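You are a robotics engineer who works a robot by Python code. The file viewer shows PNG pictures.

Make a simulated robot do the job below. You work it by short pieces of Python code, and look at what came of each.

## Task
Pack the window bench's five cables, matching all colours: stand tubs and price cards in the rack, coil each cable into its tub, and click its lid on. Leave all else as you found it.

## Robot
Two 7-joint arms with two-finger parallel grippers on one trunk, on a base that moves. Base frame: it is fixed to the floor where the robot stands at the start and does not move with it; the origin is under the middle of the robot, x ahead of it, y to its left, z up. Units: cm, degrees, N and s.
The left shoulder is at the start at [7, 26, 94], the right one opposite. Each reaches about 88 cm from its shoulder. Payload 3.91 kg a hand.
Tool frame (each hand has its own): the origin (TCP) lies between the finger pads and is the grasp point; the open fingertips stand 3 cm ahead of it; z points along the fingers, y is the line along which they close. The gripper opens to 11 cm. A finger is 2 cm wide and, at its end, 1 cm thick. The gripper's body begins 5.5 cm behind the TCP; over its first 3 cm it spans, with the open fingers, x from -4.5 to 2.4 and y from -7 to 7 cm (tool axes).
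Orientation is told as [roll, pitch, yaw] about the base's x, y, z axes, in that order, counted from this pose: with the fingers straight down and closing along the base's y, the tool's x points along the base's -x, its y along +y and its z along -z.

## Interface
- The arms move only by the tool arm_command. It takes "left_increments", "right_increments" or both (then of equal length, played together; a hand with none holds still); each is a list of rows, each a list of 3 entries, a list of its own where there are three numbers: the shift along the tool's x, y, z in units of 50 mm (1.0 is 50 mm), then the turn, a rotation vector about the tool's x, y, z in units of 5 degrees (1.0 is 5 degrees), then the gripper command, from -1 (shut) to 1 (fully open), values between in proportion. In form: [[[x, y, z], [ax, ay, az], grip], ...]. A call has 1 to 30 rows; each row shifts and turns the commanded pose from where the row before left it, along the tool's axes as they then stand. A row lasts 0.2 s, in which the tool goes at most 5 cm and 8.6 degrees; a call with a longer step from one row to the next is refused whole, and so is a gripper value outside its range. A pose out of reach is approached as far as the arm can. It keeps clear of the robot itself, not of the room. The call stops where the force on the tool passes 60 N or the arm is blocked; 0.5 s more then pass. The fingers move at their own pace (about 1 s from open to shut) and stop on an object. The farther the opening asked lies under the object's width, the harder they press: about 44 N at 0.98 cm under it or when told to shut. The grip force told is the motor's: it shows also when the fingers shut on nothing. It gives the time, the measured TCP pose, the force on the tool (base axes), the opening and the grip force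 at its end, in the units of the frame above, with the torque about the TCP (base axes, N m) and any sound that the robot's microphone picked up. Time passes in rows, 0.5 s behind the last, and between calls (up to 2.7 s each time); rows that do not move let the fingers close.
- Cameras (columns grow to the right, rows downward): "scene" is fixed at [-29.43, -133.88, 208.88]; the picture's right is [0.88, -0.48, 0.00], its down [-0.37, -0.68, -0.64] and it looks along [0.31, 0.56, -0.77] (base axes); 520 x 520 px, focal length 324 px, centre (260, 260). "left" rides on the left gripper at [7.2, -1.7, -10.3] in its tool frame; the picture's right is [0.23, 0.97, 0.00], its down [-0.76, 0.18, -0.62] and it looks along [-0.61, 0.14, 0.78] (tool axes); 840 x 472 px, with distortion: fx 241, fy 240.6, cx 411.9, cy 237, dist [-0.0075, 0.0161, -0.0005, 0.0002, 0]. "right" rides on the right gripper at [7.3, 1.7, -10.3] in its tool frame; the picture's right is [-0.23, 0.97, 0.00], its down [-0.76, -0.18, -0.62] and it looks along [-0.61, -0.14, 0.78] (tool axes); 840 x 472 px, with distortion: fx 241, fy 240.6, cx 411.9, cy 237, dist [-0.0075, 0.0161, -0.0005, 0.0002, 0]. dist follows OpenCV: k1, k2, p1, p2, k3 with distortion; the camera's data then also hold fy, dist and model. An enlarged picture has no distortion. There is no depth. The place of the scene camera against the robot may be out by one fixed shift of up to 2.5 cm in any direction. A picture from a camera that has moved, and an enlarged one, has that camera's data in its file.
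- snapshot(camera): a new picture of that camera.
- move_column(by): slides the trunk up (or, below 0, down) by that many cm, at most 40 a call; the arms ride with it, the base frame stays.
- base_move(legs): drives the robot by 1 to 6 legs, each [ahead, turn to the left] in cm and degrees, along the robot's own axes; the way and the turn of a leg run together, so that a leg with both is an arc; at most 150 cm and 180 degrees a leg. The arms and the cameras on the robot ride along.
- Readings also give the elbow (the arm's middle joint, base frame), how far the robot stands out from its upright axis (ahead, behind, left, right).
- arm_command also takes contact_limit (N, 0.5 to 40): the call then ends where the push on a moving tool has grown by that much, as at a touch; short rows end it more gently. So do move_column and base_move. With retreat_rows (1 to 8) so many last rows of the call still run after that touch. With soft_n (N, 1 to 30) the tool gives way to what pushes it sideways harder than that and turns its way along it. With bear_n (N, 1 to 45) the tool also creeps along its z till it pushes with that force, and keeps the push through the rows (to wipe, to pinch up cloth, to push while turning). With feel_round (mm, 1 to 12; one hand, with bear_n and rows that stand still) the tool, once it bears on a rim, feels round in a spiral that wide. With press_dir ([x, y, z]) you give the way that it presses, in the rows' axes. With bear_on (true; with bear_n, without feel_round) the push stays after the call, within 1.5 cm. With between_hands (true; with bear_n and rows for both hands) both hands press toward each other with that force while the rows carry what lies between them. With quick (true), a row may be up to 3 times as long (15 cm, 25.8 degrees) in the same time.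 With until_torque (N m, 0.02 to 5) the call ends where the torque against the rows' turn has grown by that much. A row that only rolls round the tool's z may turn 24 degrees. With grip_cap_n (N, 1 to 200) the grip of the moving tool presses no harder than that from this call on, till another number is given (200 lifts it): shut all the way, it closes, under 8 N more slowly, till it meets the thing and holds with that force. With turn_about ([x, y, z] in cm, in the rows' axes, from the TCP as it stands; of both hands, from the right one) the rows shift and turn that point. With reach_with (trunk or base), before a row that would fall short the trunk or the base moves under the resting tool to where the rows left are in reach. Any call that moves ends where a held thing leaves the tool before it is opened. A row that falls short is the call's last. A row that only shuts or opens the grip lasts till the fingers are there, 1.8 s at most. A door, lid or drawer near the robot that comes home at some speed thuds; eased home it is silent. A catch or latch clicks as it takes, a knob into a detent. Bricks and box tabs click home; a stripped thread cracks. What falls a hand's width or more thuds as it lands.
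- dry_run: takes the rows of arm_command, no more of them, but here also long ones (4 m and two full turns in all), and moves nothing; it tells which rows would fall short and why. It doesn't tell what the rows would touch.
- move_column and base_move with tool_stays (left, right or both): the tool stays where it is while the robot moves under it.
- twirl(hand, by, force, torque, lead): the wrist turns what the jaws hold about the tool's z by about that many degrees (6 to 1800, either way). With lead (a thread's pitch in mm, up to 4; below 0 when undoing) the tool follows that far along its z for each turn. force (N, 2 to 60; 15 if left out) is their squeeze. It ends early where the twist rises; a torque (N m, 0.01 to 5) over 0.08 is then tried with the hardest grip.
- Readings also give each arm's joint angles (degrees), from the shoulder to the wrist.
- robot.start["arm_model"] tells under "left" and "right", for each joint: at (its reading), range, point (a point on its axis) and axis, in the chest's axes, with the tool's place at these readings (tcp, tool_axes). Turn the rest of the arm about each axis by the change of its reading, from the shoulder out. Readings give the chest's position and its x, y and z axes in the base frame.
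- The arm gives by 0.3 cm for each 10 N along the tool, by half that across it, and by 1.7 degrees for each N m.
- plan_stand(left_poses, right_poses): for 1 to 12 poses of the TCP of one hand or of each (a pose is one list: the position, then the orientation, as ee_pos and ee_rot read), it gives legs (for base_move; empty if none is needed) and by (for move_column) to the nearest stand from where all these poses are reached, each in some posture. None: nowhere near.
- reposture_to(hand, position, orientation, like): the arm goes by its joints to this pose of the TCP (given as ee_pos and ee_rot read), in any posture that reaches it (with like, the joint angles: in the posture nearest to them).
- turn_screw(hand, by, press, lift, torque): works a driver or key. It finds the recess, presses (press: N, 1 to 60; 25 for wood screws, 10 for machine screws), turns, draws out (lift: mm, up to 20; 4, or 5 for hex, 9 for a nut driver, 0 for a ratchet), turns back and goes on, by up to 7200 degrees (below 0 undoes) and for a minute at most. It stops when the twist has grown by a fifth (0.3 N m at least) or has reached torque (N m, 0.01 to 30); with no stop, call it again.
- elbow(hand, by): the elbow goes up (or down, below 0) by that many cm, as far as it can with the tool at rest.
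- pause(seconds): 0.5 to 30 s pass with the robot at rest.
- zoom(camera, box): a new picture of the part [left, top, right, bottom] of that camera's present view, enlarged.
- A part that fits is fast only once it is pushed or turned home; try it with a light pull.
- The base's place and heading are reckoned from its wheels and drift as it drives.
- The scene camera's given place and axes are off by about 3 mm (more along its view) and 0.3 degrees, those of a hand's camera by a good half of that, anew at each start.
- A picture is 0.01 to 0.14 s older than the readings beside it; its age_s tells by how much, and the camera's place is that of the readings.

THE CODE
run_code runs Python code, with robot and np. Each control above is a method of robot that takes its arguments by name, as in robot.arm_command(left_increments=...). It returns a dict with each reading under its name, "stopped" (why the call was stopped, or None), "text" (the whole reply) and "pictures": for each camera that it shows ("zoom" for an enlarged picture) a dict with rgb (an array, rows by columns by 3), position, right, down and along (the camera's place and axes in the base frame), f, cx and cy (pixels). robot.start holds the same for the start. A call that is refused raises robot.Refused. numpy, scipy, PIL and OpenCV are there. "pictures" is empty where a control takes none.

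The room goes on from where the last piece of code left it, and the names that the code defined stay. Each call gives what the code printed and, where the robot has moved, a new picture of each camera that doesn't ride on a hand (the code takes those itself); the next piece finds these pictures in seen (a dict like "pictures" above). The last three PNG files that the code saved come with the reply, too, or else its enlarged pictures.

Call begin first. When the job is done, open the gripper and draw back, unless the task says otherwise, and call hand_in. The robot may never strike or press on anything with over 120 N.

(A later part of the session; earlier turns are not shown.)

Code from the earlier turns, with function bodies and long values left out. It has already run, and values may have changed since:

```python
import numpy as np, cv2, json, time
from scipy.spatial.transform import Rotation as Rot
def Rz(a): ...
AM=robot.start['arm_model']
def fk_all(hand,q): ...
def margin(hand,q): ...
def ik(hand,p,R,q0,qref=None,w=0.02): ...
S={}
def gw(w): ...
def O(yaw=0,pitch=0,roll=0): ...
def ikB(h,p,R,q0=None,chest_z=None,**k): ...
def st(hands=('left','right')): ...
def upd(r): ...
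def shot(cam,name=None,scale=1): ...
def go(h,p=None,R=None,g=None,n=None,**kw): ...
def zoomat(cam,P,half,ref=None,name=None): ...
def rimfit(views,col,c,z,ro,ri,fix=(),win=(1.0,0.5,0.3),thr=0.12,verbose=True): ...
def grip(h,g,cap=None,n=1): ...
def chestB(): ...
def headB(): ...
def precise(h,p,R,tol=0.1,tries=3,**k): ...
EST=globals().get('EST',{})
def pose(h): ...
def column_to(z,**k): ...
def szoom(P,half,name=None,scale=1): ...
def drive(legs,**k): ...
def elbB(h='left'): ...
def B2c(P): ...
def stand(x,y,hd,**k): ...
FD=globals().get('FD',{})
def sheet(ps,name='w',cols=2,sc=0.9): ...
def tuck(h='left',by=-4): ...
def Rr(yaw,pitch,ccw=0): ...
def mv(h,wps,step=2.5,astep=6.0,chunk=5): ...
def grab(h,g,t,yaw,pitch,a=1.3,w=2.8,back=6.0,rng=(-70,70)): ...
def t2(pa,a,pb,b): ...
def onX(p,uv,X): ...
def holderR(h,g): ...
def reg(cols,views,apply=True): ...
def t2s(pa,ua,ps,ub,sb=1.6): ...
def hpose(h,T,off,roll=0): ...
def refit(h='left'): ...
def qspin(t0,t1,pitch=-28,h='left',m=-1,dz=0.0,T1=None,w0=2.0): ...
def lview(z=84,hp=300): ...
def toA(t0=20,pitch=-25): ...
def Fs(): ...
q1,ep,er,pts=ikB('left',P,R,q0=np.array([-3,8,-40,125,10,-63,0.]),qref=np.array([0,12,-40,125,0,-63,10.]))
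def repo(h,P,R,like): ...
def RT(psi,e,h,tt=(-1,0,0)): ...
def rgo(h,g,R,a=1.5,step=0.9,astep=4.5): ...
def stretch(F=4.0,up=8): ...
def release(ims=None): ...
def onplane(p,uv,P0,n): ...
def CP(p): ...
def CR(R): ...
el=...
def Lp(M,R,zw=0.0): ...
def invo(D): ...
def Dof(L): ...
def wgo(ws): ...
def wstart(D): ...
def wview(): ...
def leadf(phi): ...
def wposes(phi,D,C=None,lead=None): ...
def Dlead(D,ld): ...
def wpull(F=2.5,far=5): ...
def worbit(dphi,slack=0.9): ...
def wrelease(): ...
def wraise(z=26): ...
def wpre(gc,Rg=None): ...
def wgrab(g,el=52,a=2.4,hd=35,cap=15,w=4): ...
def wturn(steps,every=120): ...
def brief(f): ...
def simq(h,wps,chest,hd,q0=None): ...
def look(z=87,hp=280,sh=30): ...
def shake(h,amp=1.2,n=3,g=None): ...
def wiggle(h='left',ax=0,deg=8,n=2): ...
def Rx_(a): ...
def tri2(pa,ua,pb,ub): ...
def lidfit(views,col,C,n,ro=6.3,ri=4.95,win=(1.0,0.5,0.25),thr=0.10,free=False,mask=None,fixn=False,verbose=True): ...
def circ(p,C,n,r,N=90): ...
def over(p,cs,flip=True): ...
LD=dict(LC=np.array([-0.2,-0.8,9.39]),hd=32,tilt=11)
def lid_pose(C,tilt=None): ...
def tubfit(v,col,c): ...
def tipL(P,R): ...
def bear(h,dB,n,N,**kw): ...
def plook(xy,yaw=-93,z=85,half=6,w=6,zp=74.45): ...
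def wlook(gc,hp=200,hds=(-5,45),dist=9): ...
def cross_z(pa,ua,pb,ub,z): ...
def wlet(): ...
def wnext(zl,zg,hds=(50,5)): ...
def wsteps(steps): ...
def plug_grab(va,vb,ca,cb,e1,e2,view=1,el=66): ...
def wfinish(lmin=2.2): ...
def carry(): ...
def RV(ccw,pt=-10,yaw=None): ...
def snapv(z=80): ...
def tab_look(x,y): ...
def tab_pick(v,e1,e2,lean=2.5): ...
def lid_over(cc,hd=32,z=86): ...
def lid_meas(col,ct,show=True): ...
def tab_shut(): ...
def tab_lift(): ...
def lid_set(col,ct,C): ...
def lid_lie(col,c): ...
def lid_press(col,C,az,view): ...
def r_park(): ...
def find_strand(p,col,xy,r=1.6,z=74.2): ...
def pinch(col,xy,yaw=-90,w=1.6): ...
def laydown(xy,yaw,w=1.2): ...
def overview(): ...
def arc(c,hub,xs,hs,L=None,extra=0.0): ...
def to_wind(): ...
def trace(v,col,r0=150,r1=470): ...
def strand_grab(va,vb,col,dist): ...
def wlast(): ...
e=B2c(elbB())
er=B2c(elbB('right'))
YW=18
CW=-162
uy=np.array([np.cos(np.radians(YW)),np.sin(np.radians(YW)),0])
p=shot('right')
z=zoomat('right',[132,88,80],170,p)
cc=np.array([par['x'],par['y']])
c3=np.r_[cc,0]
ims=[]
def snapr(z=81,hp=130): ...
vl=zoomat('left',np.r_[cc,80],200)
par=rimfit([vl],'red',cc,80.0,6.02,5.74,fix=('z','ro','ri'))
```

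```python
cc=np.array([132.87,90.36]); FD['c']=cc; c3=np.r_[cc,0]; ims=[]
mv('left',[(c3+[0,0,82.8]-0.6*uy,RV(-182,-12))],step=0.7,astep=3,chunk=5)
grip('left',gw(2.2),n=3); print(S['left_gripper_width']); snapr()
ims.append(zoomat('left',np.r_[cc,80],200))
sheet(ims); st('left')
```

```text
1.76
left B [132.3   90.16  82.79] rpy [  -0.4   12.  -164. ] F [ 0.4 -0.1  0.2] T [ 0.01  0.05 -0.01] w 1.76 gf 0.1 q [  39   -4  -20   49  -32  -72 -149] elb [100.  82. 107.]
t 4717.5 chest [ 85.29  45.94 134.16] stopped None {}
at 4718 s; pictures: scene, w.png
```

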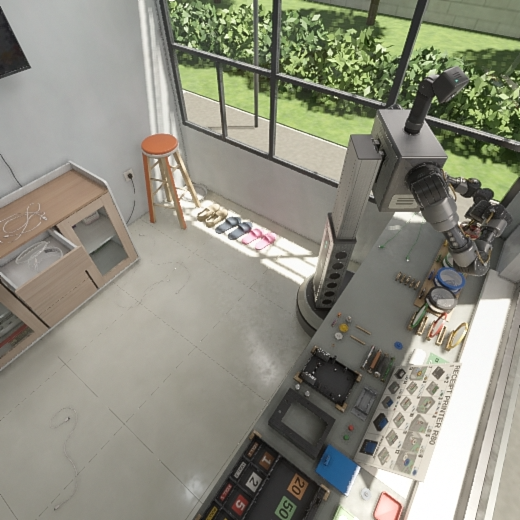

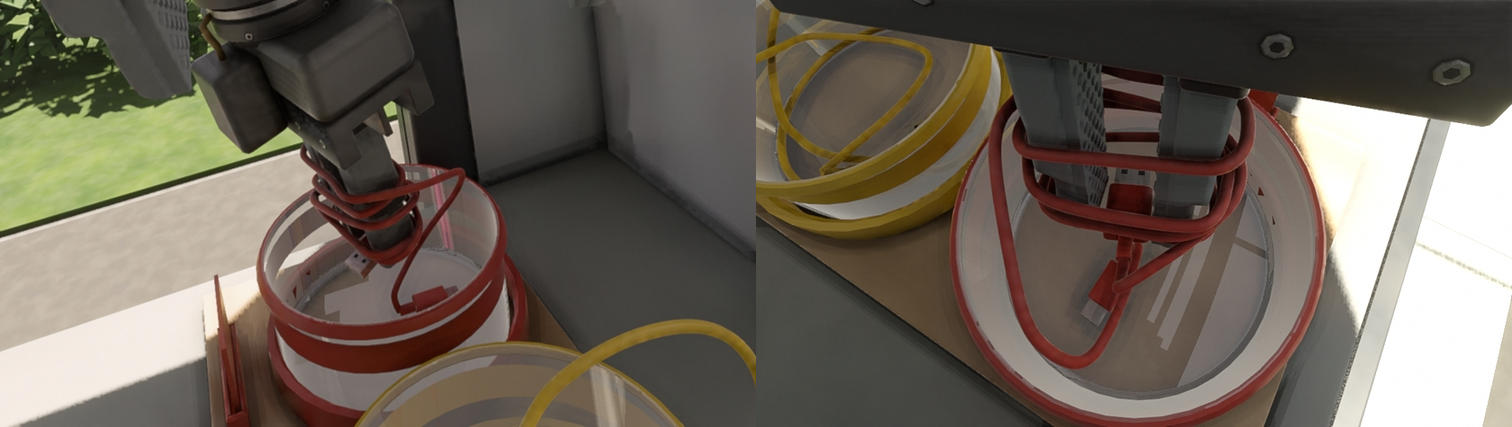

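```python
ims=[]
grip('left',gw(0.8),n=2); grip('left',-1,n=3); print(S['left_gripper_width']); snapr()
if S['left_gripper_width']<0.1:
    column_to(136,tool_stays='right'); wiggle(ax=0,deg=6,n=1); snapr()
    column_to(138.5,tool_stays='right'); snapr()
ims.append(zoomat('left',np.r_[cc,80],200))
sheet(ims); st('left')
```

```text
1.42
left B [132.28  90.16  82.77] rpy [  -0.5   12.  -164. ] F [ 0.9  0.3 -1.3] T [ 0.02  0.01 -0.03] w 1.42 gf 24.7 q [  39   -4  -20   49  -32  -72 -149] elb [100.  82. 107.]
t 4719.4 chest [ 85.29  45.94 134.16] stopped None {}
at 4719 s; pictures: scene, w.png
```

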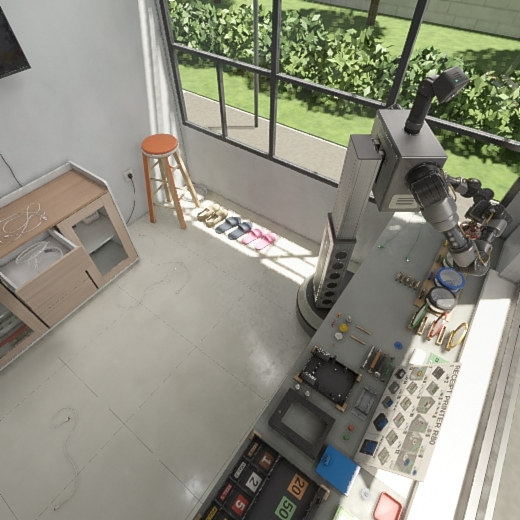

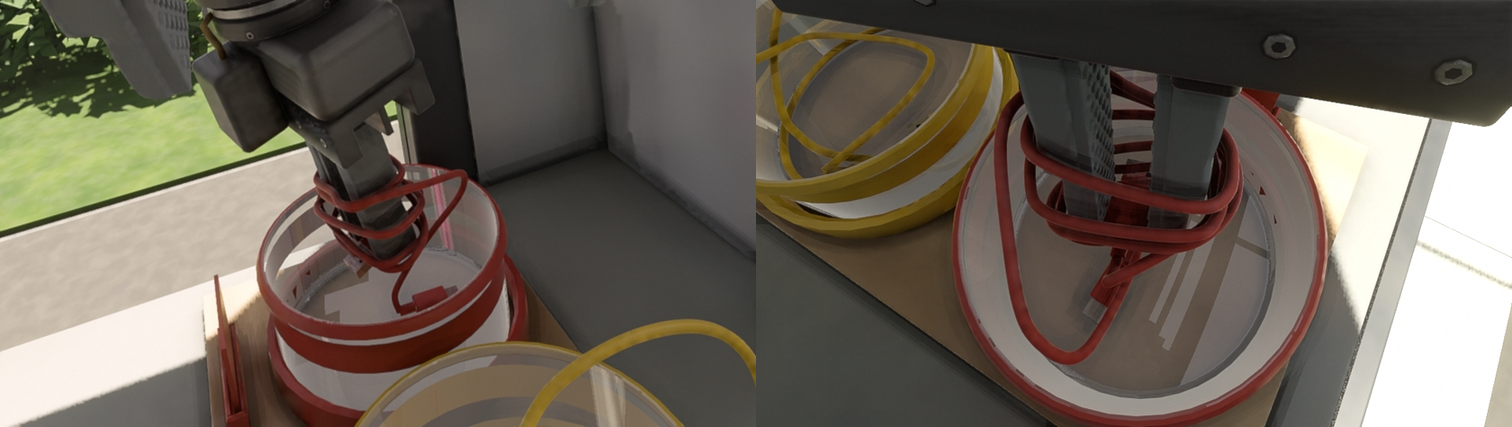

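```python
ims=[]
for i in range(3):
    grip('left',gw(1.85),n=2); w1=S['left_gripper_width']; wiggle(ax=1,deg=4,n=1)
    grip('left',-1,n=3); print(w1,S['left_gripper_width']); snapr()
    if S['left_gripper_width']<0.1: break
ims.append(zoomat('left',np.r_[cc,80],200))
sheet(ims); st('left')
```

```text
1.76 0.01
left B [132.24  90.11  82.75] rpy [  -0.4   12.1 -164.1] F [-0.3 -0.3  0. ] T [-0.02 -0.02 -0.02] w 0.01 gf 33.9 q [  39   -4  -20   49  -32  -72 -148] elb [100.  83. 107.]
t 4723.4 chest [ 85.37  45.88 134.21] stopped None {}
at 4723 s; pictures: scene, w.png
```

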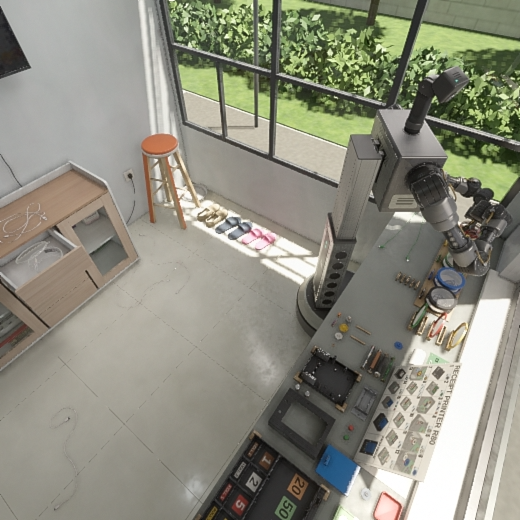

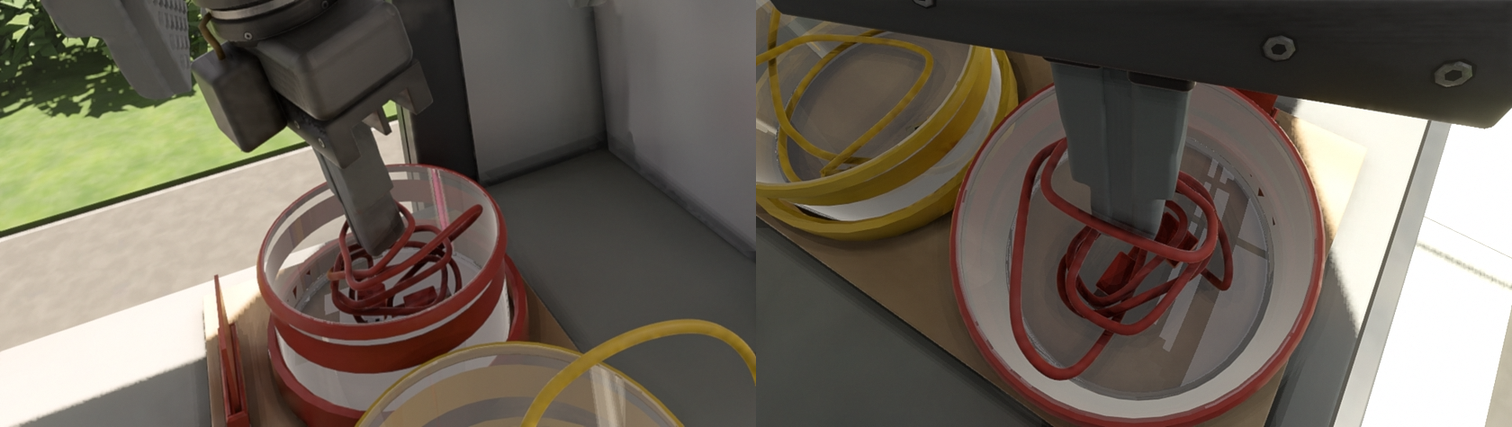

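```python
ims=[]
column_to(137,tool_stays='right'); snapr()
column_to(141,tool_stays='right'); snapr(79,100)
ims.append(zoomat('left',np.r_[cc,79],160))
mv('right',[([126,72,89],O(72,-72))],step=2.0,astep=5,chunk=5)
snapr(80,100)
sheet(ims); st()
```

```text
left B [132.24  90.17  89.72] rpy [  -0.5   12.1 -164.1] F [ 0.1 -0.2  1.4] T [-0.    0.01 -0.01] w 0.01 gf 34.5 q [  39   -3  -21   49  -34  -72 -146] elb [100.  83. 114.]
right B [126.    72.01  88.94] rpy [  0.1 -72.   71.9] F [-0.8 -0.5  0. ] T [-0.03  0.03  0.01] w 7.97 gf 0.1 q [  7  16 -53  86  11  -8  18] elb [116.  25. 104.]
t 4728.2 chest [ 85.33  45.86 140.97] stopped None {}
at 4728 s; pictures: scene, w.png
```

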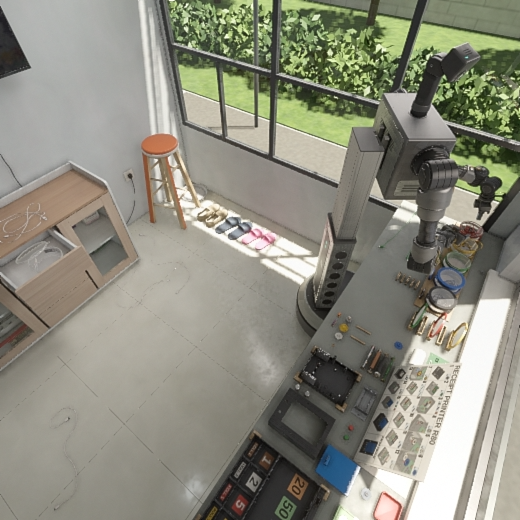

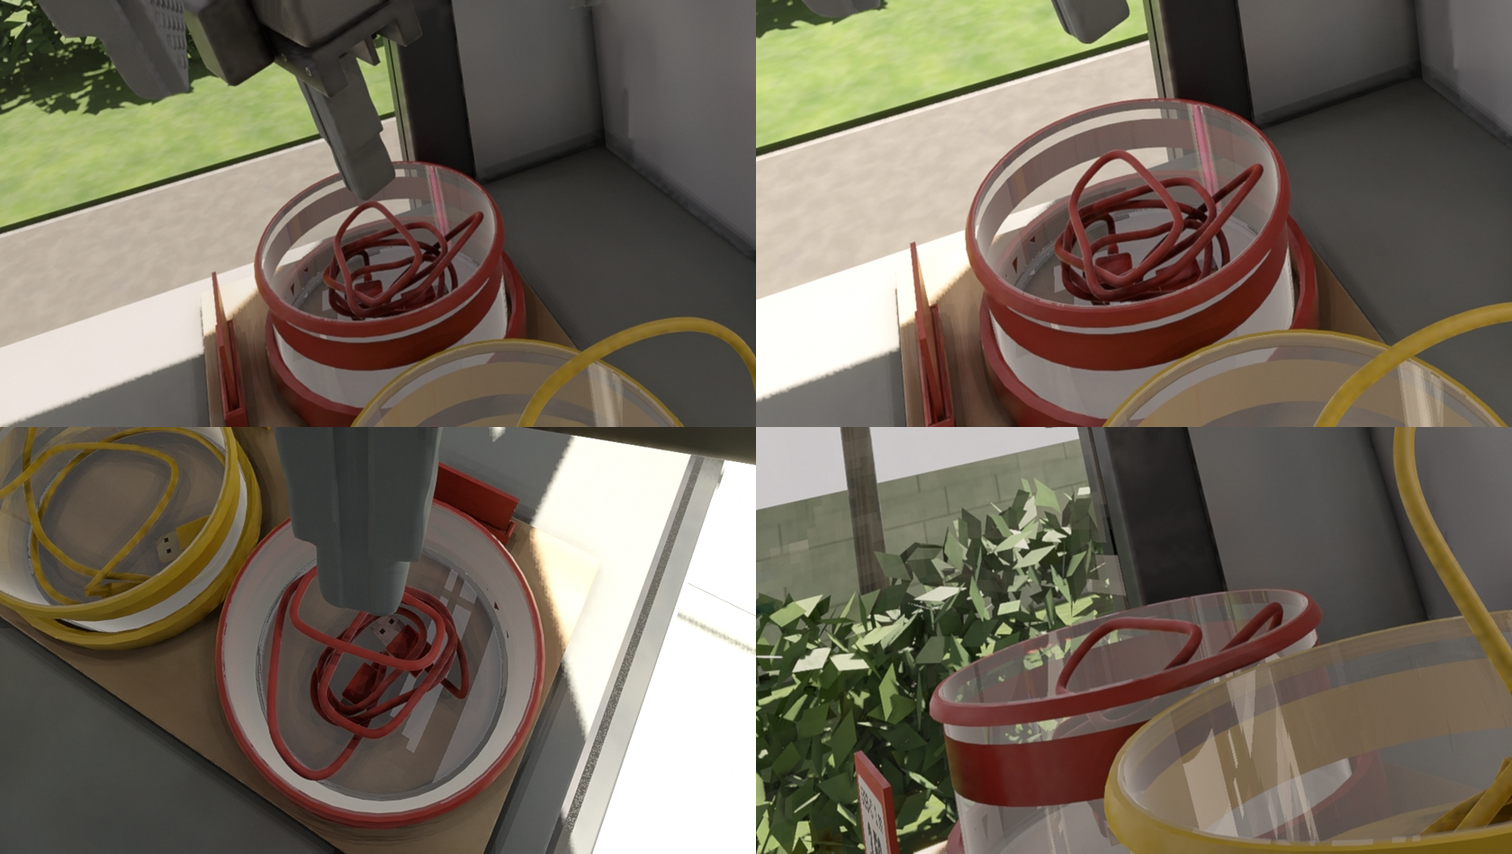

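```python
P1=tri2(ims[1],(404,170),ims[3],(392,217)); P2=tri2(ims[1],(557,185),ims[3],(577,198)); P3=tri2(ims[1],(468,250),ims[3],(490,228)); print(P1,P2,P3)
P4=tri2(ims[2],(355,385),ims[3],(577,198)); print(P4); print(tri2(ims[2],(485,258),ims[1],(468,250)),tri2(ims[2],(483,255),ims[1],(404,170)))
```

```text
(array([133.05,  92.23,  80.31]), np.float64(0.16313683823452993)) (array([137.69,  89.47,  79.74]), np.float64(0.0859399857882547)) (array([133.72,  87.5 ,  80.12]), np.float64(0.05533144964236621))
(array([138.08,  90.74,  79.52]), np.float64(0.5651308101423468))
(array([133.47,  92.17,  77.05]), np.float64(2.9411920980921984)) (array([132.89,  92.55,  80.16]), np.float64(0.615433342881015))
at 4728 s; pictures: none, as the robot has not moved
```

```python
grip('left',gw(3.5),n=1)
Rp=RV(-190,-10)
column_to(136,tool_stays='right')
mv('left',[(tipL([133.3,89.9,81.6],Rp),Rp)],step=1,astep=4)
r=go('left',tipL([133.3,89.9,76.6],Rp),Rp,step=0.4,contact_limit=4,quiet=True,check=False); EST.pop('left',None); pL,RL=pose('left'); print(pL+3*RL[:,2],r['stopped'])
ims=[]; ims.append(zoomat('left',np.r_[cc,78],160))
upd(robot.pause(seconds=1))
go('left',pL+[0,0,3.5],RL,step=0.5,quiet=True); column_to(141,tool_stays='right')
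ims.append(zoomat('left',np.r_[cc,79],160)); snapr(80,100); sheet(ims); st('left')
```

```text
[133.09  89.8   76.53] None
left B [132.72  90.02  87.69] rpy [  -1.5    9.7 -172. ] F [ 0.5 -0.1 -0.2] T [0.   0.01 0.02] w 3.52 gf 0.0 q [  46   -3  -29   35  -40  -62 -144] elb [103.  84. 117.]
t 4739.1 chest [ 85.26  45.98 140.78] stopped None {}
at 4739 s; pictures: scene, w.png
```

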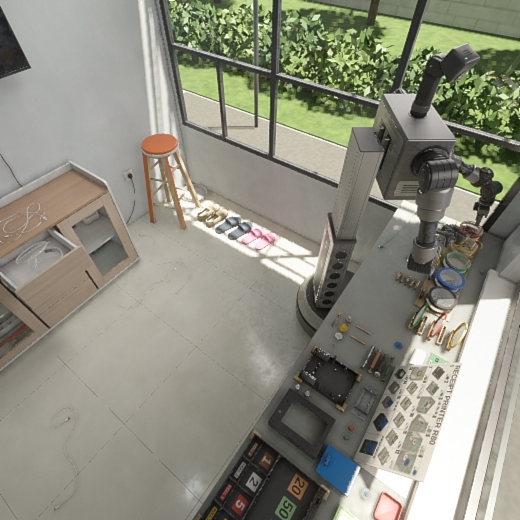

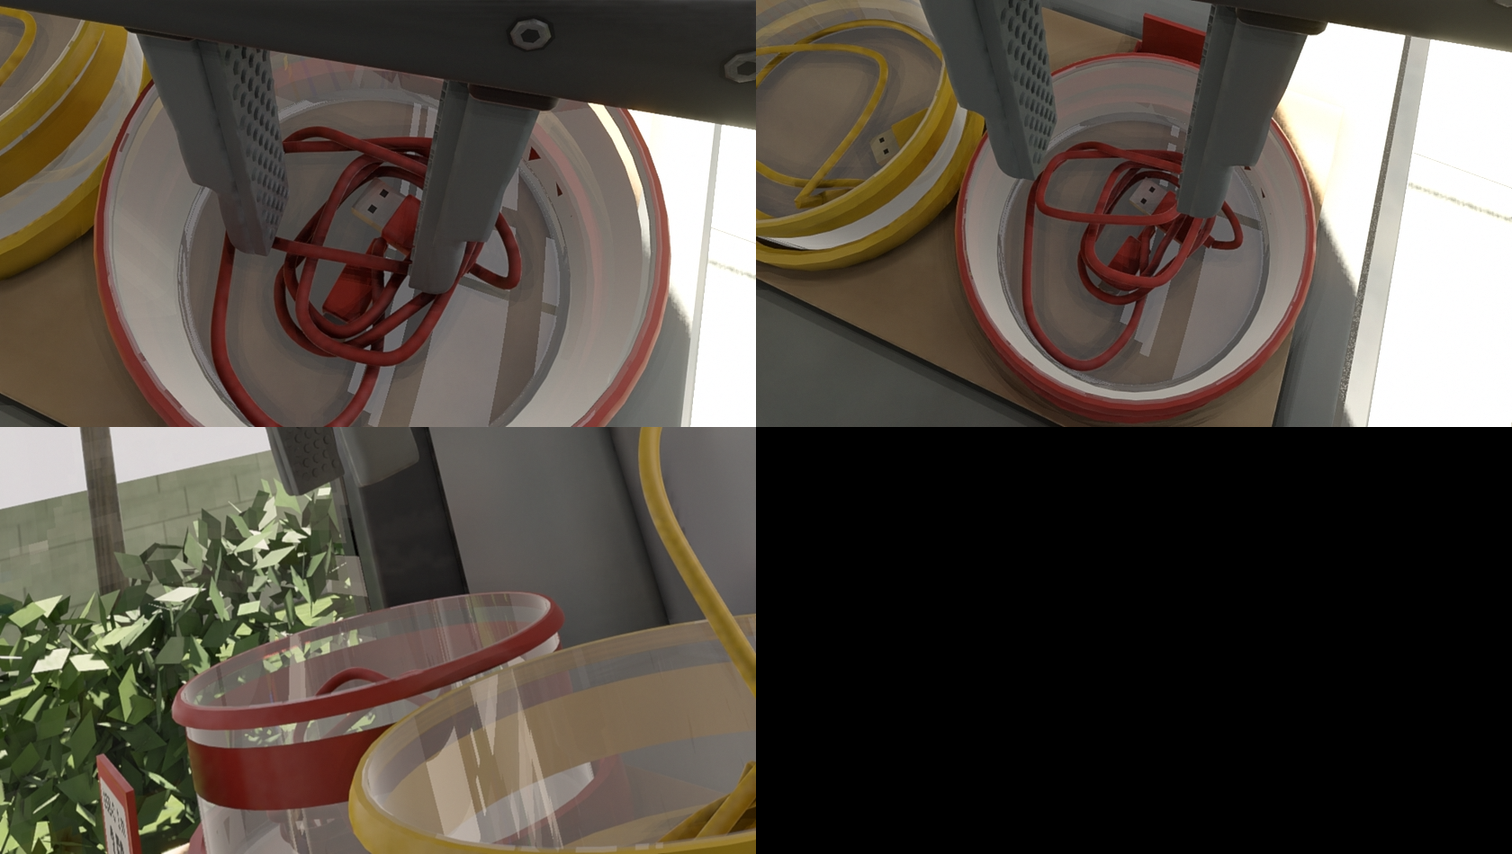

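```python
ch=chestB()[0]; hd=headB(); LD['hd']=32
print('pick'); simq('right',[([126,60,100],O(70,-50)),([130,40,104],O(75,-20)),([135.3,18.6,102],O(90,0)),([135.3,18.6,90],O(90,0)),([135.3,18.6,106],O(90,0))],[ch[0],ch[1],142],hd)
print('place')
for cz in (136,128):
    simq('right',[([128,45,106],Rr(30,-30,90)),([122,65,100],Rr(40,-60,90)),lid_pose([132.8,90.3,92]),lid_pose([132.8,90.3,81.3])],[ch[0],ch[1],cz],hd,[50,40,-90,110,0,-30,20])
print('L'); simq('left',[([124,88,102],O(10,-25)),([126,90,102],O(5,-22)),([132.8,90.3,84],O(10,-10))],[ch[0],ch[1],132],hd,[30,5,-30,90,-30,-60,30])
```

```text
pick
[126  60 100] [  7.  36. -49. 125.  -8. -53.  40.] m 19.0 e 0.0 0.0 elb [122.  15. 111.]
[130  40 104] [ 42.  66. -66. 140. -69. -36. 109.] m 4.0 e 0.0 0.0 elb [136.   9. 130.]
[135.  19. 102.] [ 36.  91. -72. 125. -59. -19.  64.] m 19.0 e 0.0 0.0 elb [130.  -1. 141.]
[135.  19.  90.] [ 28.  79. -80. 108. -42. -23.  52.] m 36.0 e 0.0 0.0 elb [131.   2. 133.]
[135.  19. 106.] [ 38.  94. -66. 129. -66. -15.  68.] m 15.0 e 0.0 0.0 elb [129.  -2. 143.]
place
[128  45 106] [ 109.   16. -147.  144.  -53.  -44.  119.] m 0.0 e 4.6 8.4 elb [140.  42. 146.]
[122  65 100] [  71.   10. -130.  127.   -0. -108.   38.] m 0.0 e 0.2 0.8 elb [137.  46. 122.]
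[125.  85.  93.] [  63.   -7. -127.   79.   16.  -88.   21.] m 0.0 e 2.4 10.2 elb [128.  53. 118.]
[125.  85.  82.] [  34.   -7. -110.   50.   57.  -47.  -28.] m 0.0 e 3.5 12.4 elb [118.  46. 105.]
[128  45 106] [ 131.   17. -147.  144.  -43.  -17.  112.] m 0.0 e 5.7 14.3 elb [135.  38. 150.]
[122  65 100] [ 103.   -7. -128.  136.  -84.  -56.  143.] m 0.0 e 3.7 18.0 elb [132.  56. 134.]
[125.  85.  93.] [  68.   -7. -115.   87.  -17.  -99.   43.] m 0.0 e 1.4 4.2 elb [130.  54. 113.]
[125.  85.  82.] [  34.   -7. -103.   60.   69.  -47.  -50.] m 0.0 e 2.1 8.7 elb [118.  47.  97.]
L
[124  88 102] [ 81.  26. -86. 106. -75. -28. 139.] m 9.0 e 0.0 0.0 elb [ 96. 103. 126.]
[126  90 102] [  90.   25. -101.   98.  -62.  -16.  131.] m 22.0 e 0.0 0.0 elb [ 98. 103. 132.]
[133.  90.  84.] [  77.   -1. -123.   46.  -48.    7.  121.] m 6.0 e 0.0 0.0 elb [108.  90. 122.]
at 4739 s; pictures: none, as the robot has not moved
```

```python
print(np.array(AM['right']['range']).round(0).tolist())
res=[]
LD['hd']=34
for x in (72,76,80,84):
  for y in (48,52,56):
    for hd in (5,12,20,28):
      for cz in (120,128):
        Rc=Rz(hd); c=np.array([x,y,cz]); worst=99; err=0; q=np.array([25,9,-104,60,53,-1,-29.])
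        for z in (81.3,88):
            P,R=lid_pose([132.1,90.8,z])
            q,ep,er,pts=ik('right',Rc.T@(P-c),Rc.T@R,q); worst=min(worst,margin('right',q).min()); err=max(err,ep+er/5)
            if z<82: q1=q.copy(); el=Rc@pts[3]+c
        sh=c+Rc@np.array([7,26,0])
        if err<0.2: res.append((round(worst),x,y,hd,cz,q1.round(0).tolist(),el.round(0).tolist(),round(sh[1])))
res.sort(reverse=True)
for r_ in res[:25]: print(r_)
```

```text
[[-66.0, 170.0], [-7.0, 147.0], [-147.0, 147.0], [2.0, 144.0], [-84.0, 84.0], [-108.0, 115.0], [-172.0, 172.0]]
(8, 72, 56, 28, 120, [29.0, 2.0, -76.0, 80.0, 60.0, -35.0, -72.0], [107.0, 47.0, 87.0], 82)
(6, 72, 56, 28, 128, [29.0, -1.0, -82.0, 61.0, 57.0, -28.0, -55.0], [105.0, 48.0, 95.0], 82)
(5, 72, 52, 28, 120, [37.0, -2.0, -86.0, 69.0, 60.0, -41.0, -61.0], [108.0, 47.0, 90.0], 78)
(4, 76, 56, 28, 128, [24.0, -3.0, -79.0, 64.0, 60.0, -25.0, -64.0], [106.0, 48.0, 94.0], 82)
(4, 76, 56, 28, 120, [23.0, -1.0, -73.0, 83.0, 63.0, -31.0, -81.0], [106.0, 47.0, 86.0], 82)
(3, 72, 56, 20, 120, [36.0, -4.0, -88.0, 71.0, 56.0, -38.0, -60.0], [106.0, 47.0, 90.0], 83)
(1, 80, 56, 28, 128, [18.0, -6.0, -76.0, 67.0, 63.0, -21.0, -71.0], [106.0, 48.0, 93.0], 82)
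(1, 76, 56, 20, 120, [30.0, -6.0, -84.0, 75.0, 60.0, -35.0, -71.0], [107.0, 47.0, 88.0], 83)
(1, 76, 52, 28, 120, [30.0, -6.0, -81.0, 72.0, 65.0, -36.0, -72.0], [108.0, 47.0, 88.0], 78)
(0, 84, 56, 28, 128, [19.0, -7.0, -86.0, 66.0, 71.0, -25.0, -70.0], [110.0, 49.0, 93.0], 82)
(0, 80, 56, 28, 120, [18.0, -5.0, -72.0, 85.0, 65.0, -27.0, -88.0], [106.0, 47.0, 85.0], 82)
(0, 72, 52, 28, 128, [36.0, -7.0, -94.0, 48.0, 56.0, -35.0, -41.0], [106.0, 49.0, 98.0], 78)
(0, 72, 48, 28, 120, [47.0, -7.0, -103.0, 59.0, 56.0, -52.0, -39.0], [111.0, 48.0, 94.0], 74)
at 4739 s; pictures: none, as the robot has not moved
```

```python
def besti(h,P,R,ch,hd,pref=None,n=12):
    Rc=Rz(hd); c=np.array(ch,float); out=[]; rs=np.random.RandomState(0); rng=np.array(AM[h]['range'])
    for i in range(n):
        q0=np.array([20,5,-30,90,0,-40,0.])+rs.randn(7)*[15,10,35,15,35,20,40]
        q,ep,er,pts=ik(h,Rc.T@(np.array(P,float)-c),Rc.T@R,q0,qref=q0,w=0.01)
        if ep<0.15 and er<0.7: out.append((round((Rc@pts[3]+c)[1],1),margin(h,q).min().round(0),q.round(0).tolist(),(Rc@pts[3]+c).round(0).tolist()))
    out=[o for o in out if o[1]>=3]; out.sort(); return out[:1]
LD['hd']=33
for ch,hd in [([72,56,124],28),([70,57,124],22),([72,58,124],24),([68,56,122],24),([70,54,122],30)]:
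    print(ch,hd)
    Rc=Rz(hd); q=np.array([25,9,-104,60,53,-1,-29.])
    for z in (81.3,90):
        P,R=lid_pose([132.1,90.8,z]); q,ep,er,pts=ik('right',Rc.T@(P-ch),Rc.T@R,q); print('  R',q.round(0),margin('right',q).min().round(0),round(ep,1),(Rc@pts[3]+ch).round(0))
    print('  view',besti('left',[121,88,104],O(10,-45),ch,hd)); print('  press',besti('left',[130.8,90.6,83.5],O(8,-28),ch,hd))
```

```text
[72, 56, 124] 28
  R [ 29.   0. -79.  70.  60. -32. -64.] 7.0 0.0 [106.  48.  91.]
  R [ 30.   1. -73.  87.  64. -39. -82.] 8.0 0.0 [106.  48.  92.]
  view [(np.float64(89.2), np.float64(3.0), [33.0, -4.0, -30.0, 115.0, 11.0, -102.0, 4.0], [88.0, 89.0, 94.0])]
  press [(np.float64(94.9), np.float64(7.0), [49.0, 0.0, -37.0, 58.0, -49.0, -62.0, 65.0], [93.0, 95.0, 101.0])]
[70, 57, 124] 22
  R [ 35.  -2. -87.  64.  54. -34. -54.] 5.0 0.0 [105.  48.  93.]
  R [ 38.   0. -84.  81.  59. -44. -68.] 7.0 0.0 [107.  47.  94.]
  view [(np.float64(89.0), np.float64(4.0), [31.0, -3.0, -23.0, 117.0, 1.0, -103.0, 12.0], [88.0, 89.0, 93.0])]
  press [(np.float64(90.3), np.float64(4.0), [38.0, -3.0, -18.0, 67.0, -25.0, -75.0, 30.0], [92.0, 90.0, 96.0])]
[72, 58, 124] 24
  R [ 29.  -0. -81.  71.  58. -31. -64.] 7.0 0.0 [105.  48.  91.]
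  R [ 31.   1. -76.  87.  62. -40. -80.] 8.0 0.0 [106.  48.  92.]
  view [(np.float64(89.6), np.float64(3.0), [30.0, -4.0, -25.0, 119.0, -2.0, -105.0, 15.0], [89.0, 90.0, 93.0])]
  press [(np.float64(94.5), np.float64(7.0), [42.0, 0.0, -27.0, 67.0, -46.0, -71.0, 57.0], [93.0, 95.0, 98.0])]
[68, 56, 122] 24
  R [ 38.  -0. -88.  66.  54. -38. -52.] 7.0 0.0 [105.  48.  92.]
  R [ 43.   2. -84.  82.  58. -48. -65.] 9.0 0.0 [108.  47.  94.]
  view [(np.float64(89.6), np.float64(4.0), [38.0, -3.0, -27.0, 111.0, 14.0, -103.0, 4.0], [88.0, 90.0, 94.0])]
  press [(np.float64(94.1), np.float64(7.0), [52.0, 0.0, -33.0, 53.0, -47.0, -63.0, 61.0], [93.0, 94.0, 101.0])]
[70, 54, 122] 30
  R [ 34.   1. -81.  70.  60. -37. -61.] 8.0 0.0 [107.  48.  91.]
  R [ 35.   2. -74.  86.  64. -44. -79.] 9.0 0.0 [108.  48.  91.]
  view [(np.float64(90.2), np.float64(4.0), [42.0, -3.0, -39.0, 108.0, 39.0, -102.0, -14.0], [88.0, 90.0, 95.0])]
  press [(np.float64(92.9), np.float64(4.0), [56.0, -3.0, -39.0, 48.0, -48.0, -57.0, 62.0], [93.0, 93.0, 103.0])]
at 4739 s; pictures: none, as the robot has not moved
```

```python
print('place')
for cz in (140,132):
    w=[([120,78,104],Rr(10,-70,-90))]+[(np.array([132.1,90.8,z])-Rr(25,-79,-90)@np.array([0,0.85,9.35]),Rr(25,-79,-90)) for z in (92,81.3)]
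    simq('left',w,[85,46,cz],35,[20,10,-40,100,10,-20,-70])
print('R press'); simq('right',[([130,76,100],O(82,-35)),([132,89.5,83.6],O(80,-25))],[85,46,132],35,[38,20,-44,110,-71,-50,84])
print('pick')
for ch,hd in [([78,38,134],-28),([80,40,132],-30),([76,36,132],-25)]:
    simq('left',[([128,28,104],O(-70,-15)),([135.3,18.6,104],O(-90,0)),([135.3,18.6,90],O(-90,0)),([135.3,18.6,106],O(-90,0)),([126,30,108],Rr(-20,-40,-90)),([122,36,108],Rr(-30,-70,-90))],ch,hd,[70,10,-90,80,-60,-10,70])
```

```text
place
[120  78 104] [ -3.  13. -40. 121.  16. -42. -88.] m 20.0 e 0.0 0.0 elb [ 73.  77. 103.]
[124.  87.  93.] [ -0.   5. -32.  88.  21.  -8. -84.] m 12.0 e 0.0 0.0 elb [ 77.  74. 102.]
[124.  87.  82.] [  4.  -1. -27.  59.  17.  15. -81.] m 6.0 e 0.0 0.0 elb [ 81.  73. 102.]
[120  78 104] [ -0.   6. -36. 132.  16. -58. -95.] m 12.0 e 0.0 0.0 elb [76. 75. 94.]
[124.  87.  93.] [ -1.   4. -29. 103.  19. -22. -91.] m 11.0 e 0.0 0.0 elb [77. 73. 94.]
[124.  87.  82.] [ -1.   1. -26.  82.  16.  -2. -86.] m 8.0 e 0.0 0.0 elb [78. 72. 94.]
R press
[130  76 100] [ 59.  17. -62. 102. -76. -41. 104.] m 8.0 e 0.0 0.0 elb [137.  40. 114.]
[132.  90.  84.] [ 58.  -7. -76.  41. -44. -26.  69.] m 0.0 e 1.0 2.6 elb [128.  53. 113.]
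pick
[128  28 104] [  94.   29. -106.  117.  -65.  -13.  133.] m 19.0 e 0.0 0.0 elb [134.  55. 136.]
[135.  19. 104.] [ 104.    2. -130.   76.  -54.   23.  104.] m 9.0 e 0.0 0.0 elb [129.  40. 141.]
[135.  19.  90.] [  91.   -4. -144.   64.  -39.   22.  106.] m 3.0 e 0.0 0.0 elb [127.  36. 132.]
[135.  19. 106.] [ 113.   -3. -146.   80.  -36.   31.  115.] m 1.0 e 0.0 0.0 elb [126.  38. 146.]
[126  30 108] [ 115.   -7. -138.  137.  -71.  -39.  150.] m 0.0 e 0.0 0.0 elb [124.  36. 148.]
[122  36 108] [ 109.   -7. -147.  144.  -84.  -62.  160.] m 0.0 e 6.4 22.8 elb [125.  35. 144.]
[128  28 104] [  98.   27. -107.  121.  -66.  -12.  141.] m 18.0 e 0.0 0.0 elb [137.  54. 136.]
[135.  19. 104.] [ 108.    2. -131.   80.  -53.   24.  109.] m 9.0 e 0.0 0.0 elb [130.  40. 142.]
[135.  19.  90.] [  94.   -4. -145.   70.  -38.   21.  112.] m 2.0 e 0.0 0.0 elb [129.  36. 132.]
[135.  19. 106.] [ 116.   -3. -146.   84.  -34.   31.  120.] m 1.0 e 0.0 0.0 elb [127.  38. 146.]
[126  30 108] [ 115.   -7. -130.  140.  -80.  -33.  158.] m 0.0 e 0.0 0.0 elb [126.  36. 146.]
[122  36 108] [ 111.   -7. -144.  144.  -84.  -58.  160.] m 0.0 e 8.1 22.7 elb [127.  36. 143.]
[128  28 104] [  96.   29. -104.  114.  -66.   -9.  128.] m 18.0 e 0.0 0.0 elb [131.  57. 135.]
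[135.  19. 104.] [ 106.    1. -131.   72.  -55.   27.   99.] m 8.0 e 0.0 0.0 elb [126.  39. 140.]
[135.  19.  90.] [  92.   -5. -145.   62.  -39.   25.  103.] m 2.0 e 0.0 0.0 elb [125.  36. 131.]
[135.  19. 106.] [ 114.   -4. -147.   77.  -36.   35.  111.] m 0.0 e 0.0 0.0 elb [124.  38. 145.]
[126  30 108] [ 124.   -7. -145.  136.  -54.  -39.  137.] m 0.0 e 0.0 0.0 elb [120.  37. 150.]
[122  36 108] [  89.   28. -135.  144.  -24. -108.   60.] m 0.0 e 3.4 0.7 elb [131.  56. 129.]
at 4739 s; pictures: none, as the robot has not moved
```

```python
mv('right',[([126,68,100],O(72,-60)),(CP([48,-18,-32]),CR(O(38,-52)))],step=2.5,astep=6,chunk=5)
grip('left',gw(3))
mv('left',[([131,88,94],RV(-185,-30)),([125,80,104],RV(-170,-55,5))],step=2,astep=5,chunk=4)
mv('left',[([125,79,105],RV(k,-55,0)) for k in (-120,-60,0)],step=2,astep=8,chunk=6)
st()
drive([[0,-35.2+headB()*0+0.0]]) if False else None
print(B2c(elbB()),B2c(elbB('right')))
drive([[0,50-headB()]]) if False else None
# back out first, then turn right: no leftward turn near the window
drive([[-9.0,0],[0,-25-headB()]])
st()
```

```text
tuck right [133.9  15.6 118.6] -> [132.1  16.  116.4] [ 25  45 -37 129 -49 -43  79]
left B [125.    79.01 104.98] rpy [ -0.1 -55.    0. ] F [ 0.  -0.6  0.5] T [-0.02 -0.01  0.03] w 2.97 gf 0.0 q [  4  -9  -6 114 -43 -63  16] elb [ 85.  68. 104.]
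right B [134.94  58.99 108.91] rpy [  0.1 -51.8  73.1] F [-0.1  0.5  1.1] T [0.   0.   0.06] w 7.97 gf 0.1 q [ 25  45 -37 129 -49 -43  79] elb [133.  15. 117.]
t 4756.8 chest [ 85.19  45.89 140.9 ] stopped None {}
[ 12.72  19.44 -36.85] [ 20.85 -51.73 -24.24]
base B [77.84 40.91] heading -24.3 stopped None stands out [55.5, 28.4, 32.6, 59.5]
left B [126.69  23.4  104.98] rpy [  0.1 -55.  -59.5] F [-0.   0.6 -0.5] T [ 0.01 -0.02 -0.02] w 2.97 gf 0.0 q [  4  -9  -6 114 -44 -64  16] elb [ 98.  53. 104.]
right B [114.63   4.65 108.89] rpy [  0.1 -51.8  13.8] F [ 0.7 -0.5  0.4] T [-0.01  0.    0.  ] w 7.97 gf 0.1 q [ 25  45 -38 129 -49 -43  79] elb [ 77. -16. 117.]
t 4760.7 chest [ 77.8   40.72 140.96] stopped None {}
at 4761 s; pictures: scene
```

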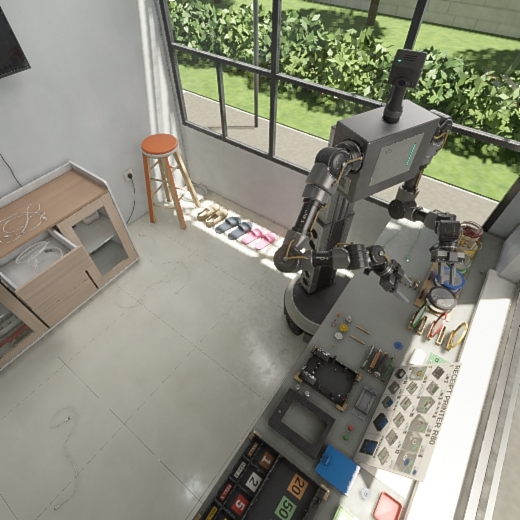

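```python
column_to(142.5)
repo('left',[134,20,103],O(-90,0),[85,3,-115,65,-60,5,60])
grip('left',gw(3.0),n=1)
mv('left',[([135.3,18.6,99],O(-90,0)),([135.3,18.6,93],O(-90,0))],step=2,astep=7,chunk=8)
vt=zoomat('left',[135.3,18.6,87.5],90); sheet([vt],sc=1.0); st()
```

```text
left B [134.06  19.96 102.92] rpy [ -0.1   0.1 -89.9] F [ 0.1  0.5 -0.3] T [0.   0.04 0.01] w 2.97 gf 0.1 q [  82   -4 -107   50  -72    4   80] elb [127.  41. 137.]
t 4764.9 chest [ 77.9   40.6  142.48] stopped None {}
left B [135.31  18.6   93.01] rpy [ -0.   0. -90.] F [ 0.7 -0.5  0.9] T [-0.   -0.02 -0.04] w 2.97 gf 0.0 q [  70  -21 -145   17  -52   36   83] elb [119.  34. 128.]
right B [114.56   4.68 110.27] rpy [  0.1 -51.8  13.8] F [ 0.5 -0.5 -0.2] T [0.03 0.01 0.03] w 7.97 gf 0.0 q [ 25  45 -37 129 -50 -43  79] elb [ 77. -15. 118.]
t 4766.9 chest [ 77.87  40.66 142.4 ] stopped None {}
at 4767 s; pictures: scene, w.png
```

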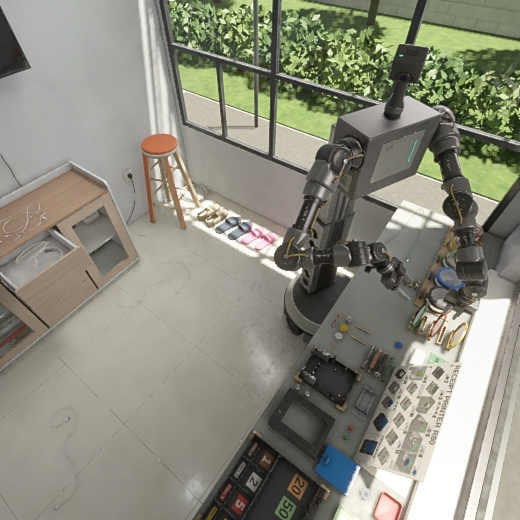

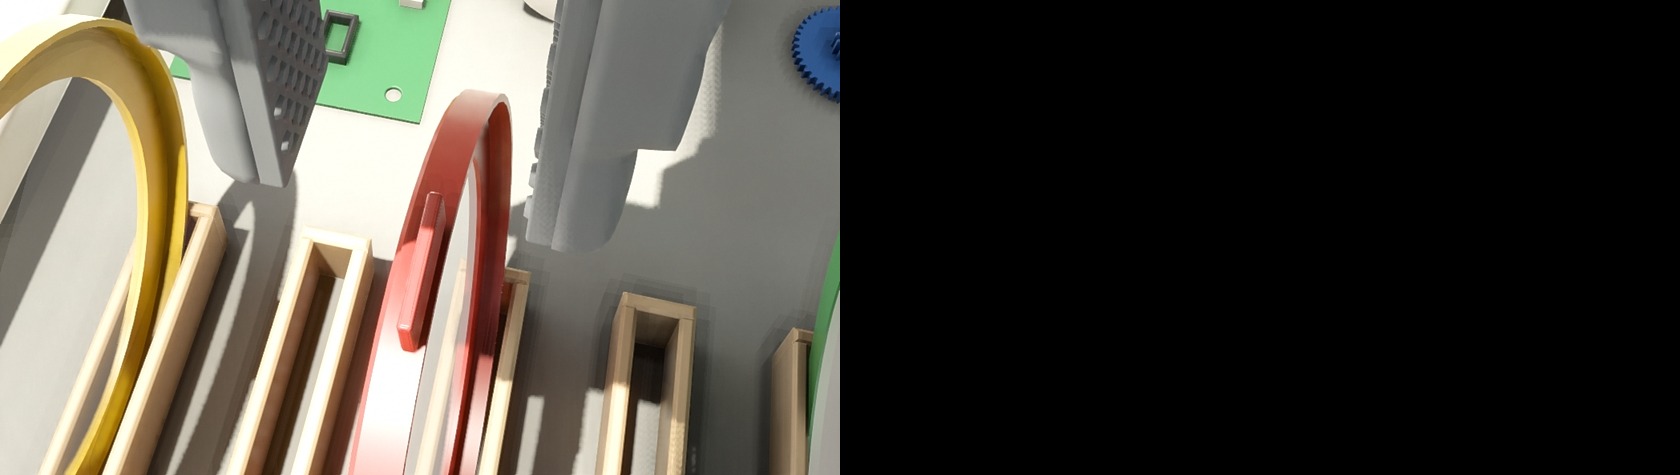

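```python
def tab_pick(h,v,e1,e2,lean=2.0,pre=None):
    A_=onplane(v,e1,[0,0,87.58],[0,0,1]); B_=onplane(v,e2,[0,0,87.58],[0,0,1]); T=(A_+B_)/2; print('tab',A_,B_,np.linalg.norm(A_-B_).round(2))
    if pre: pre()
    R=Rot.from_euler('y',lean,degrees=True).as_matrix()@O(90 if h=='right' else -90,0); z=R[:,2]
    grip(h,gw(1.0),n=1)
    precise(h,T-3.4*z,R,tol=0.05)
    r=go(h,T-1.9*z+[0.02,0,0],R,step=0.12,contact_limit=1.5,quiet=True,check=False); EST.pop(h,None)
    p0=pose(h)[0]; dep=3-(T-p0)@z; print('depth',round(dep,2),bool(r['stopped']))
    if dep<0.4: raise Exception('landed on the tab')
    go(h,p0-0.12*z,R,quiet=True)
    for i in range(3):
        grip(h,-1,cap=200,n=3); w=S[h+'_gripper_width']; print('w',w,pose(h)[0])
        if 0.05<w<0.25: break
        p0,R=pose(h); grip(h,gw(1.0),n=2); go(h,p0+[0,0,0.1],R,quiet=True)
    else: raise Exception('grip')
    p0=pose(h)[0]; go(h,p0+[0,0,3],R,step=0.4,quiet=True)
    mv(h,[(p0+[0,0,7],R)],step=2,astep=6,chunk=8)
tab_pick('left',vt,(433,193),(405,326),pre=lambda: column_to(133,tool_stays='both'))
column_to(142.5); st(); s=szoom([135,18.6,92],30,'b',1.3)
```

```text
tab [135.22  17.88  87.58] [135.15  20.03  87.58] 2.15
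depth 0.77 True
w 0.11 [135.21  18.99  90.02]
left B [135.17  18.87 106.11] rpy [ -1.9   0.1 -90.3] F [ 0.1 -0.4  0.2] T [ 0.    0.02 -0.02] w 0.1 gf 44.7 q [  86   -8 -111   44  -74   14   78] elb [126.  39. 139.]
right B [114.53   4.54 119.53] rpy [  0.2 -51.8  13.7] F [ 0.4 -0.7 -0.2] T [ 0.02 -0.01  0.02] w 7.97 gf 0.0 q [ 48  47 -44 138 -72 -39 114] elb [ 83. -20. 126.]
t 4781.5 chest [ 77.85  40.54 142.53] stopped None {}
at 4782 s; pictures: scene, b.png
```

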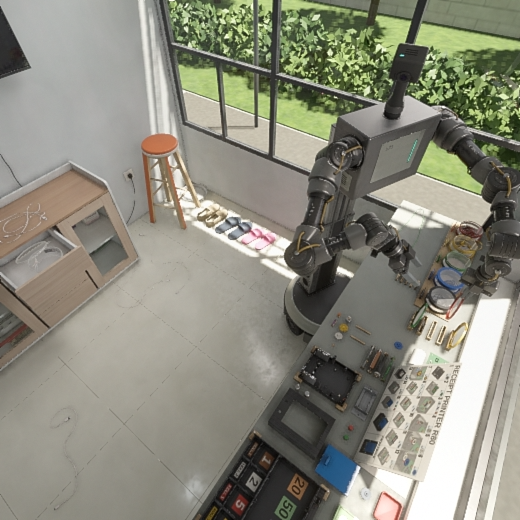

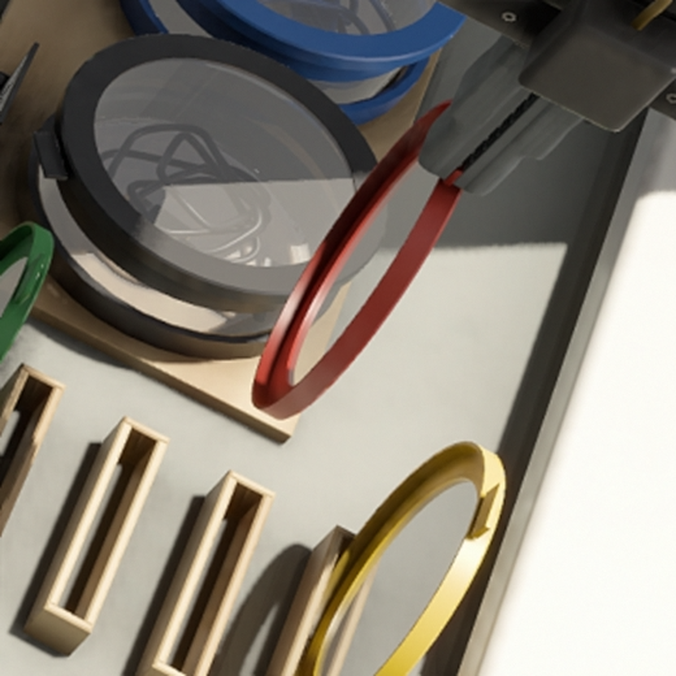

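```python
mv('left',[([132,26,109],Rr(-15,-12,-80))],step=2,astep=5,chunk=5)
tuck('left',-14)
mv('left',[([130,28,108],Rr(-35,-40,-70))],step=2,astep=5,chunk=5)
tuck('left',-12)
mv('left',[(CP([52,6,-37]),CR(Rr(-14,-72,-90)))],step=2,astep=5,chunk=5)
e=B2c(elbB()); print(e,46+0.59*e[0]+0.81*e[1])
if 46+0.59*e[0]+0.81*e[1]>86: tuck('left',-6)
mv('right',[(CP([50,-18,-32]),CR(O(38,-55)))],step=2.5,astep=6,chunk=5); tuck('right',-10)
st(); e=B2c(elbB()); er=B2c(elbB('right')); print(46+0.59*e[0]+0.81*e[1],85+0.81*er[0]-0.59*er[1])
```

```text
tuck left [130.7  49.6 142.5] -> [130.7  50.5 138.3] [ 84  11 -95  88 -83 -18  96]
  tuck left [132.2  54.  138.5] -> [129.8  57.4 128.9] [ 67  21 -85 113 -84 -60  93]
[44.31 23.61 -5.97] 91.26725257000001
  tuck left [128.   44.2 136.4] -> [127.7  47.1 130.2] [  75    4 -126  107  -78  -98  109]
  tuck right [ 75.6 -14.1 117.6] -> [ 76.1  -7.4 111.3] [ 15  31 -14 124 -63 -42  68]
left B [127.68  25.06 105.6 ] rpy [  72.3    0.1 -128.1] F [0.6 0.5 0.5] T [-0.02  0.02  0.02] w 0.1 gf 44.1 q [  75    4 -127  107  -78  -98  109] elb [128.  46. 131.]
right B [116.15   3.87 110.27] rpy [  0.2 -54.8  14. ] F [ 0.6 -0.4  0.2] T [-0.    0.01 -0.02] w 7.97 gf 0.1 q [ 15  31 -14 124 -63 -42  68] elb [ 77.  -8. 111.]
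t 4795.7 chest [ 77.87  40.59 142.53] stopped None {}
92.35479232999998 125.79483819
at 4796 s; pictures: scene
```

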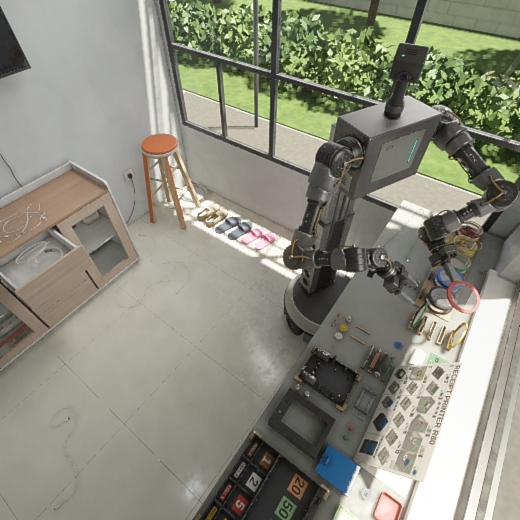

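```python
mv('left',[(CP([55,14,-28]),CR(Rr(-25,-60,-80)))],step=2,astep=5,chunk=5)
repo('left',CP([53,12,-28]),CR(Rr(-20,-75,-90)),[10,12,-35,120,10,-45,-85])
mv('left',[(CP([52,6,-36]),CR(Rr(-14,-75,-90)))],step=2,astep=5,chunk=5)
e=B2c(elbB()); print(e,46+0.59*e[0]+0.81*e[1]); st()
```

```text
Traceback (most recent call last):
  File "code539", line 1, in <module>
    mv('left',[(CP([55,14,-28]),CR(Rr(-25,-60,-80)))],step=2,astep=5,chunk=5)
    ~~^^^^^^^^^^^^^^^^^^^^^^^^^^^^^^^^^^^^^^^^^^^^^^^^^^^^^^^^^^^^^^^^^^^^^^^
Short: left: left hand would fall short: row 4, 5 (row 4: joint 3, 5 at its end (1 is at the shoulder); short by 1.8 cm and 3.0 degrees; another posture of the arm reaches the last pose; with reach_with the robot looks for a place from which the rows are in reach)
at 4796 s; pictures: scene
```

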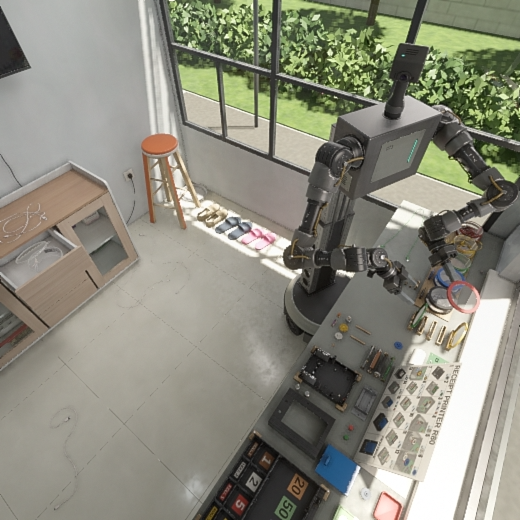

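```python
Pt,Rt_=CP([53,12,-30]),CR(Rr(-20,-75,-90))
q1,ep,er,pts=ikB('left',Pt,Rt_,q0=[10,12,-35,120,10,-45,-85]); print(q1.round(0),ep,er)
q0=np.array(S['left_joint angles']); c_,Rc=chestB()
for s_ in np.linspace(0,1,11):
    t,Rt2,pts,ax=fk_all('left',q0+(q1-q0)*s_); P=Rc@t+c_; Rb=Rc@Rt2
    print(P.round(0),'lid far',(P+16*Rb[:,2]).round(0),'elb',(Rc@pts[3]+c_).round(0),'dR',np.linalg.norm(P+9*Rb[:,2]-pose('right')[0]).round(0))
```

```text
[ 20.  31. -61. 122.  34. -46. -70.] 0.000676386669015398 0.0010628596399082165
[128.  25. 106.] lid far [140.  16. 101.] elb [128.  47. 131.] dR 25.0
[124.  25. 102.] lid far [136.  17.  95.] elb [127.  49. 128.] dR 25.0
[121.  25. 100.] lid far [131.  17.  91.] elb [127.  51. 125.] dR 25.0
[117.  24.  99.] lid far [126.  16.  88.] elb [126.  53. 122.] dR 24.0
[115.  22.  99.] lid far [122.  14.  87.] elb [124.  56. 119.] dR 23.0
[114.  21. 101.] lid far [119.  11.  89.] elb [123.  58. 117.] dR 20.0
[115.  20. 103.] lid far [120.   9.  92.] elb [121.  61. 115.] dR 17.0
[117.  20. 105.] lid far [123.   8.  96.] elb [120.  63. 114.] dR 14.0
[121.  21. 108.] lid far [128.   9. 100.] elb [118.  66. 113.] dR 15.0
[126.  25. 110.] lid far [135.  13. 104.] elb [116.  69. 112.] dR 21.0
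[131.  30. 113.] lid far [142.  19. 108.] elb [114.  72. 111.] dR 29.0
at 4796 s; pictures: none, as the robot has not moved
```

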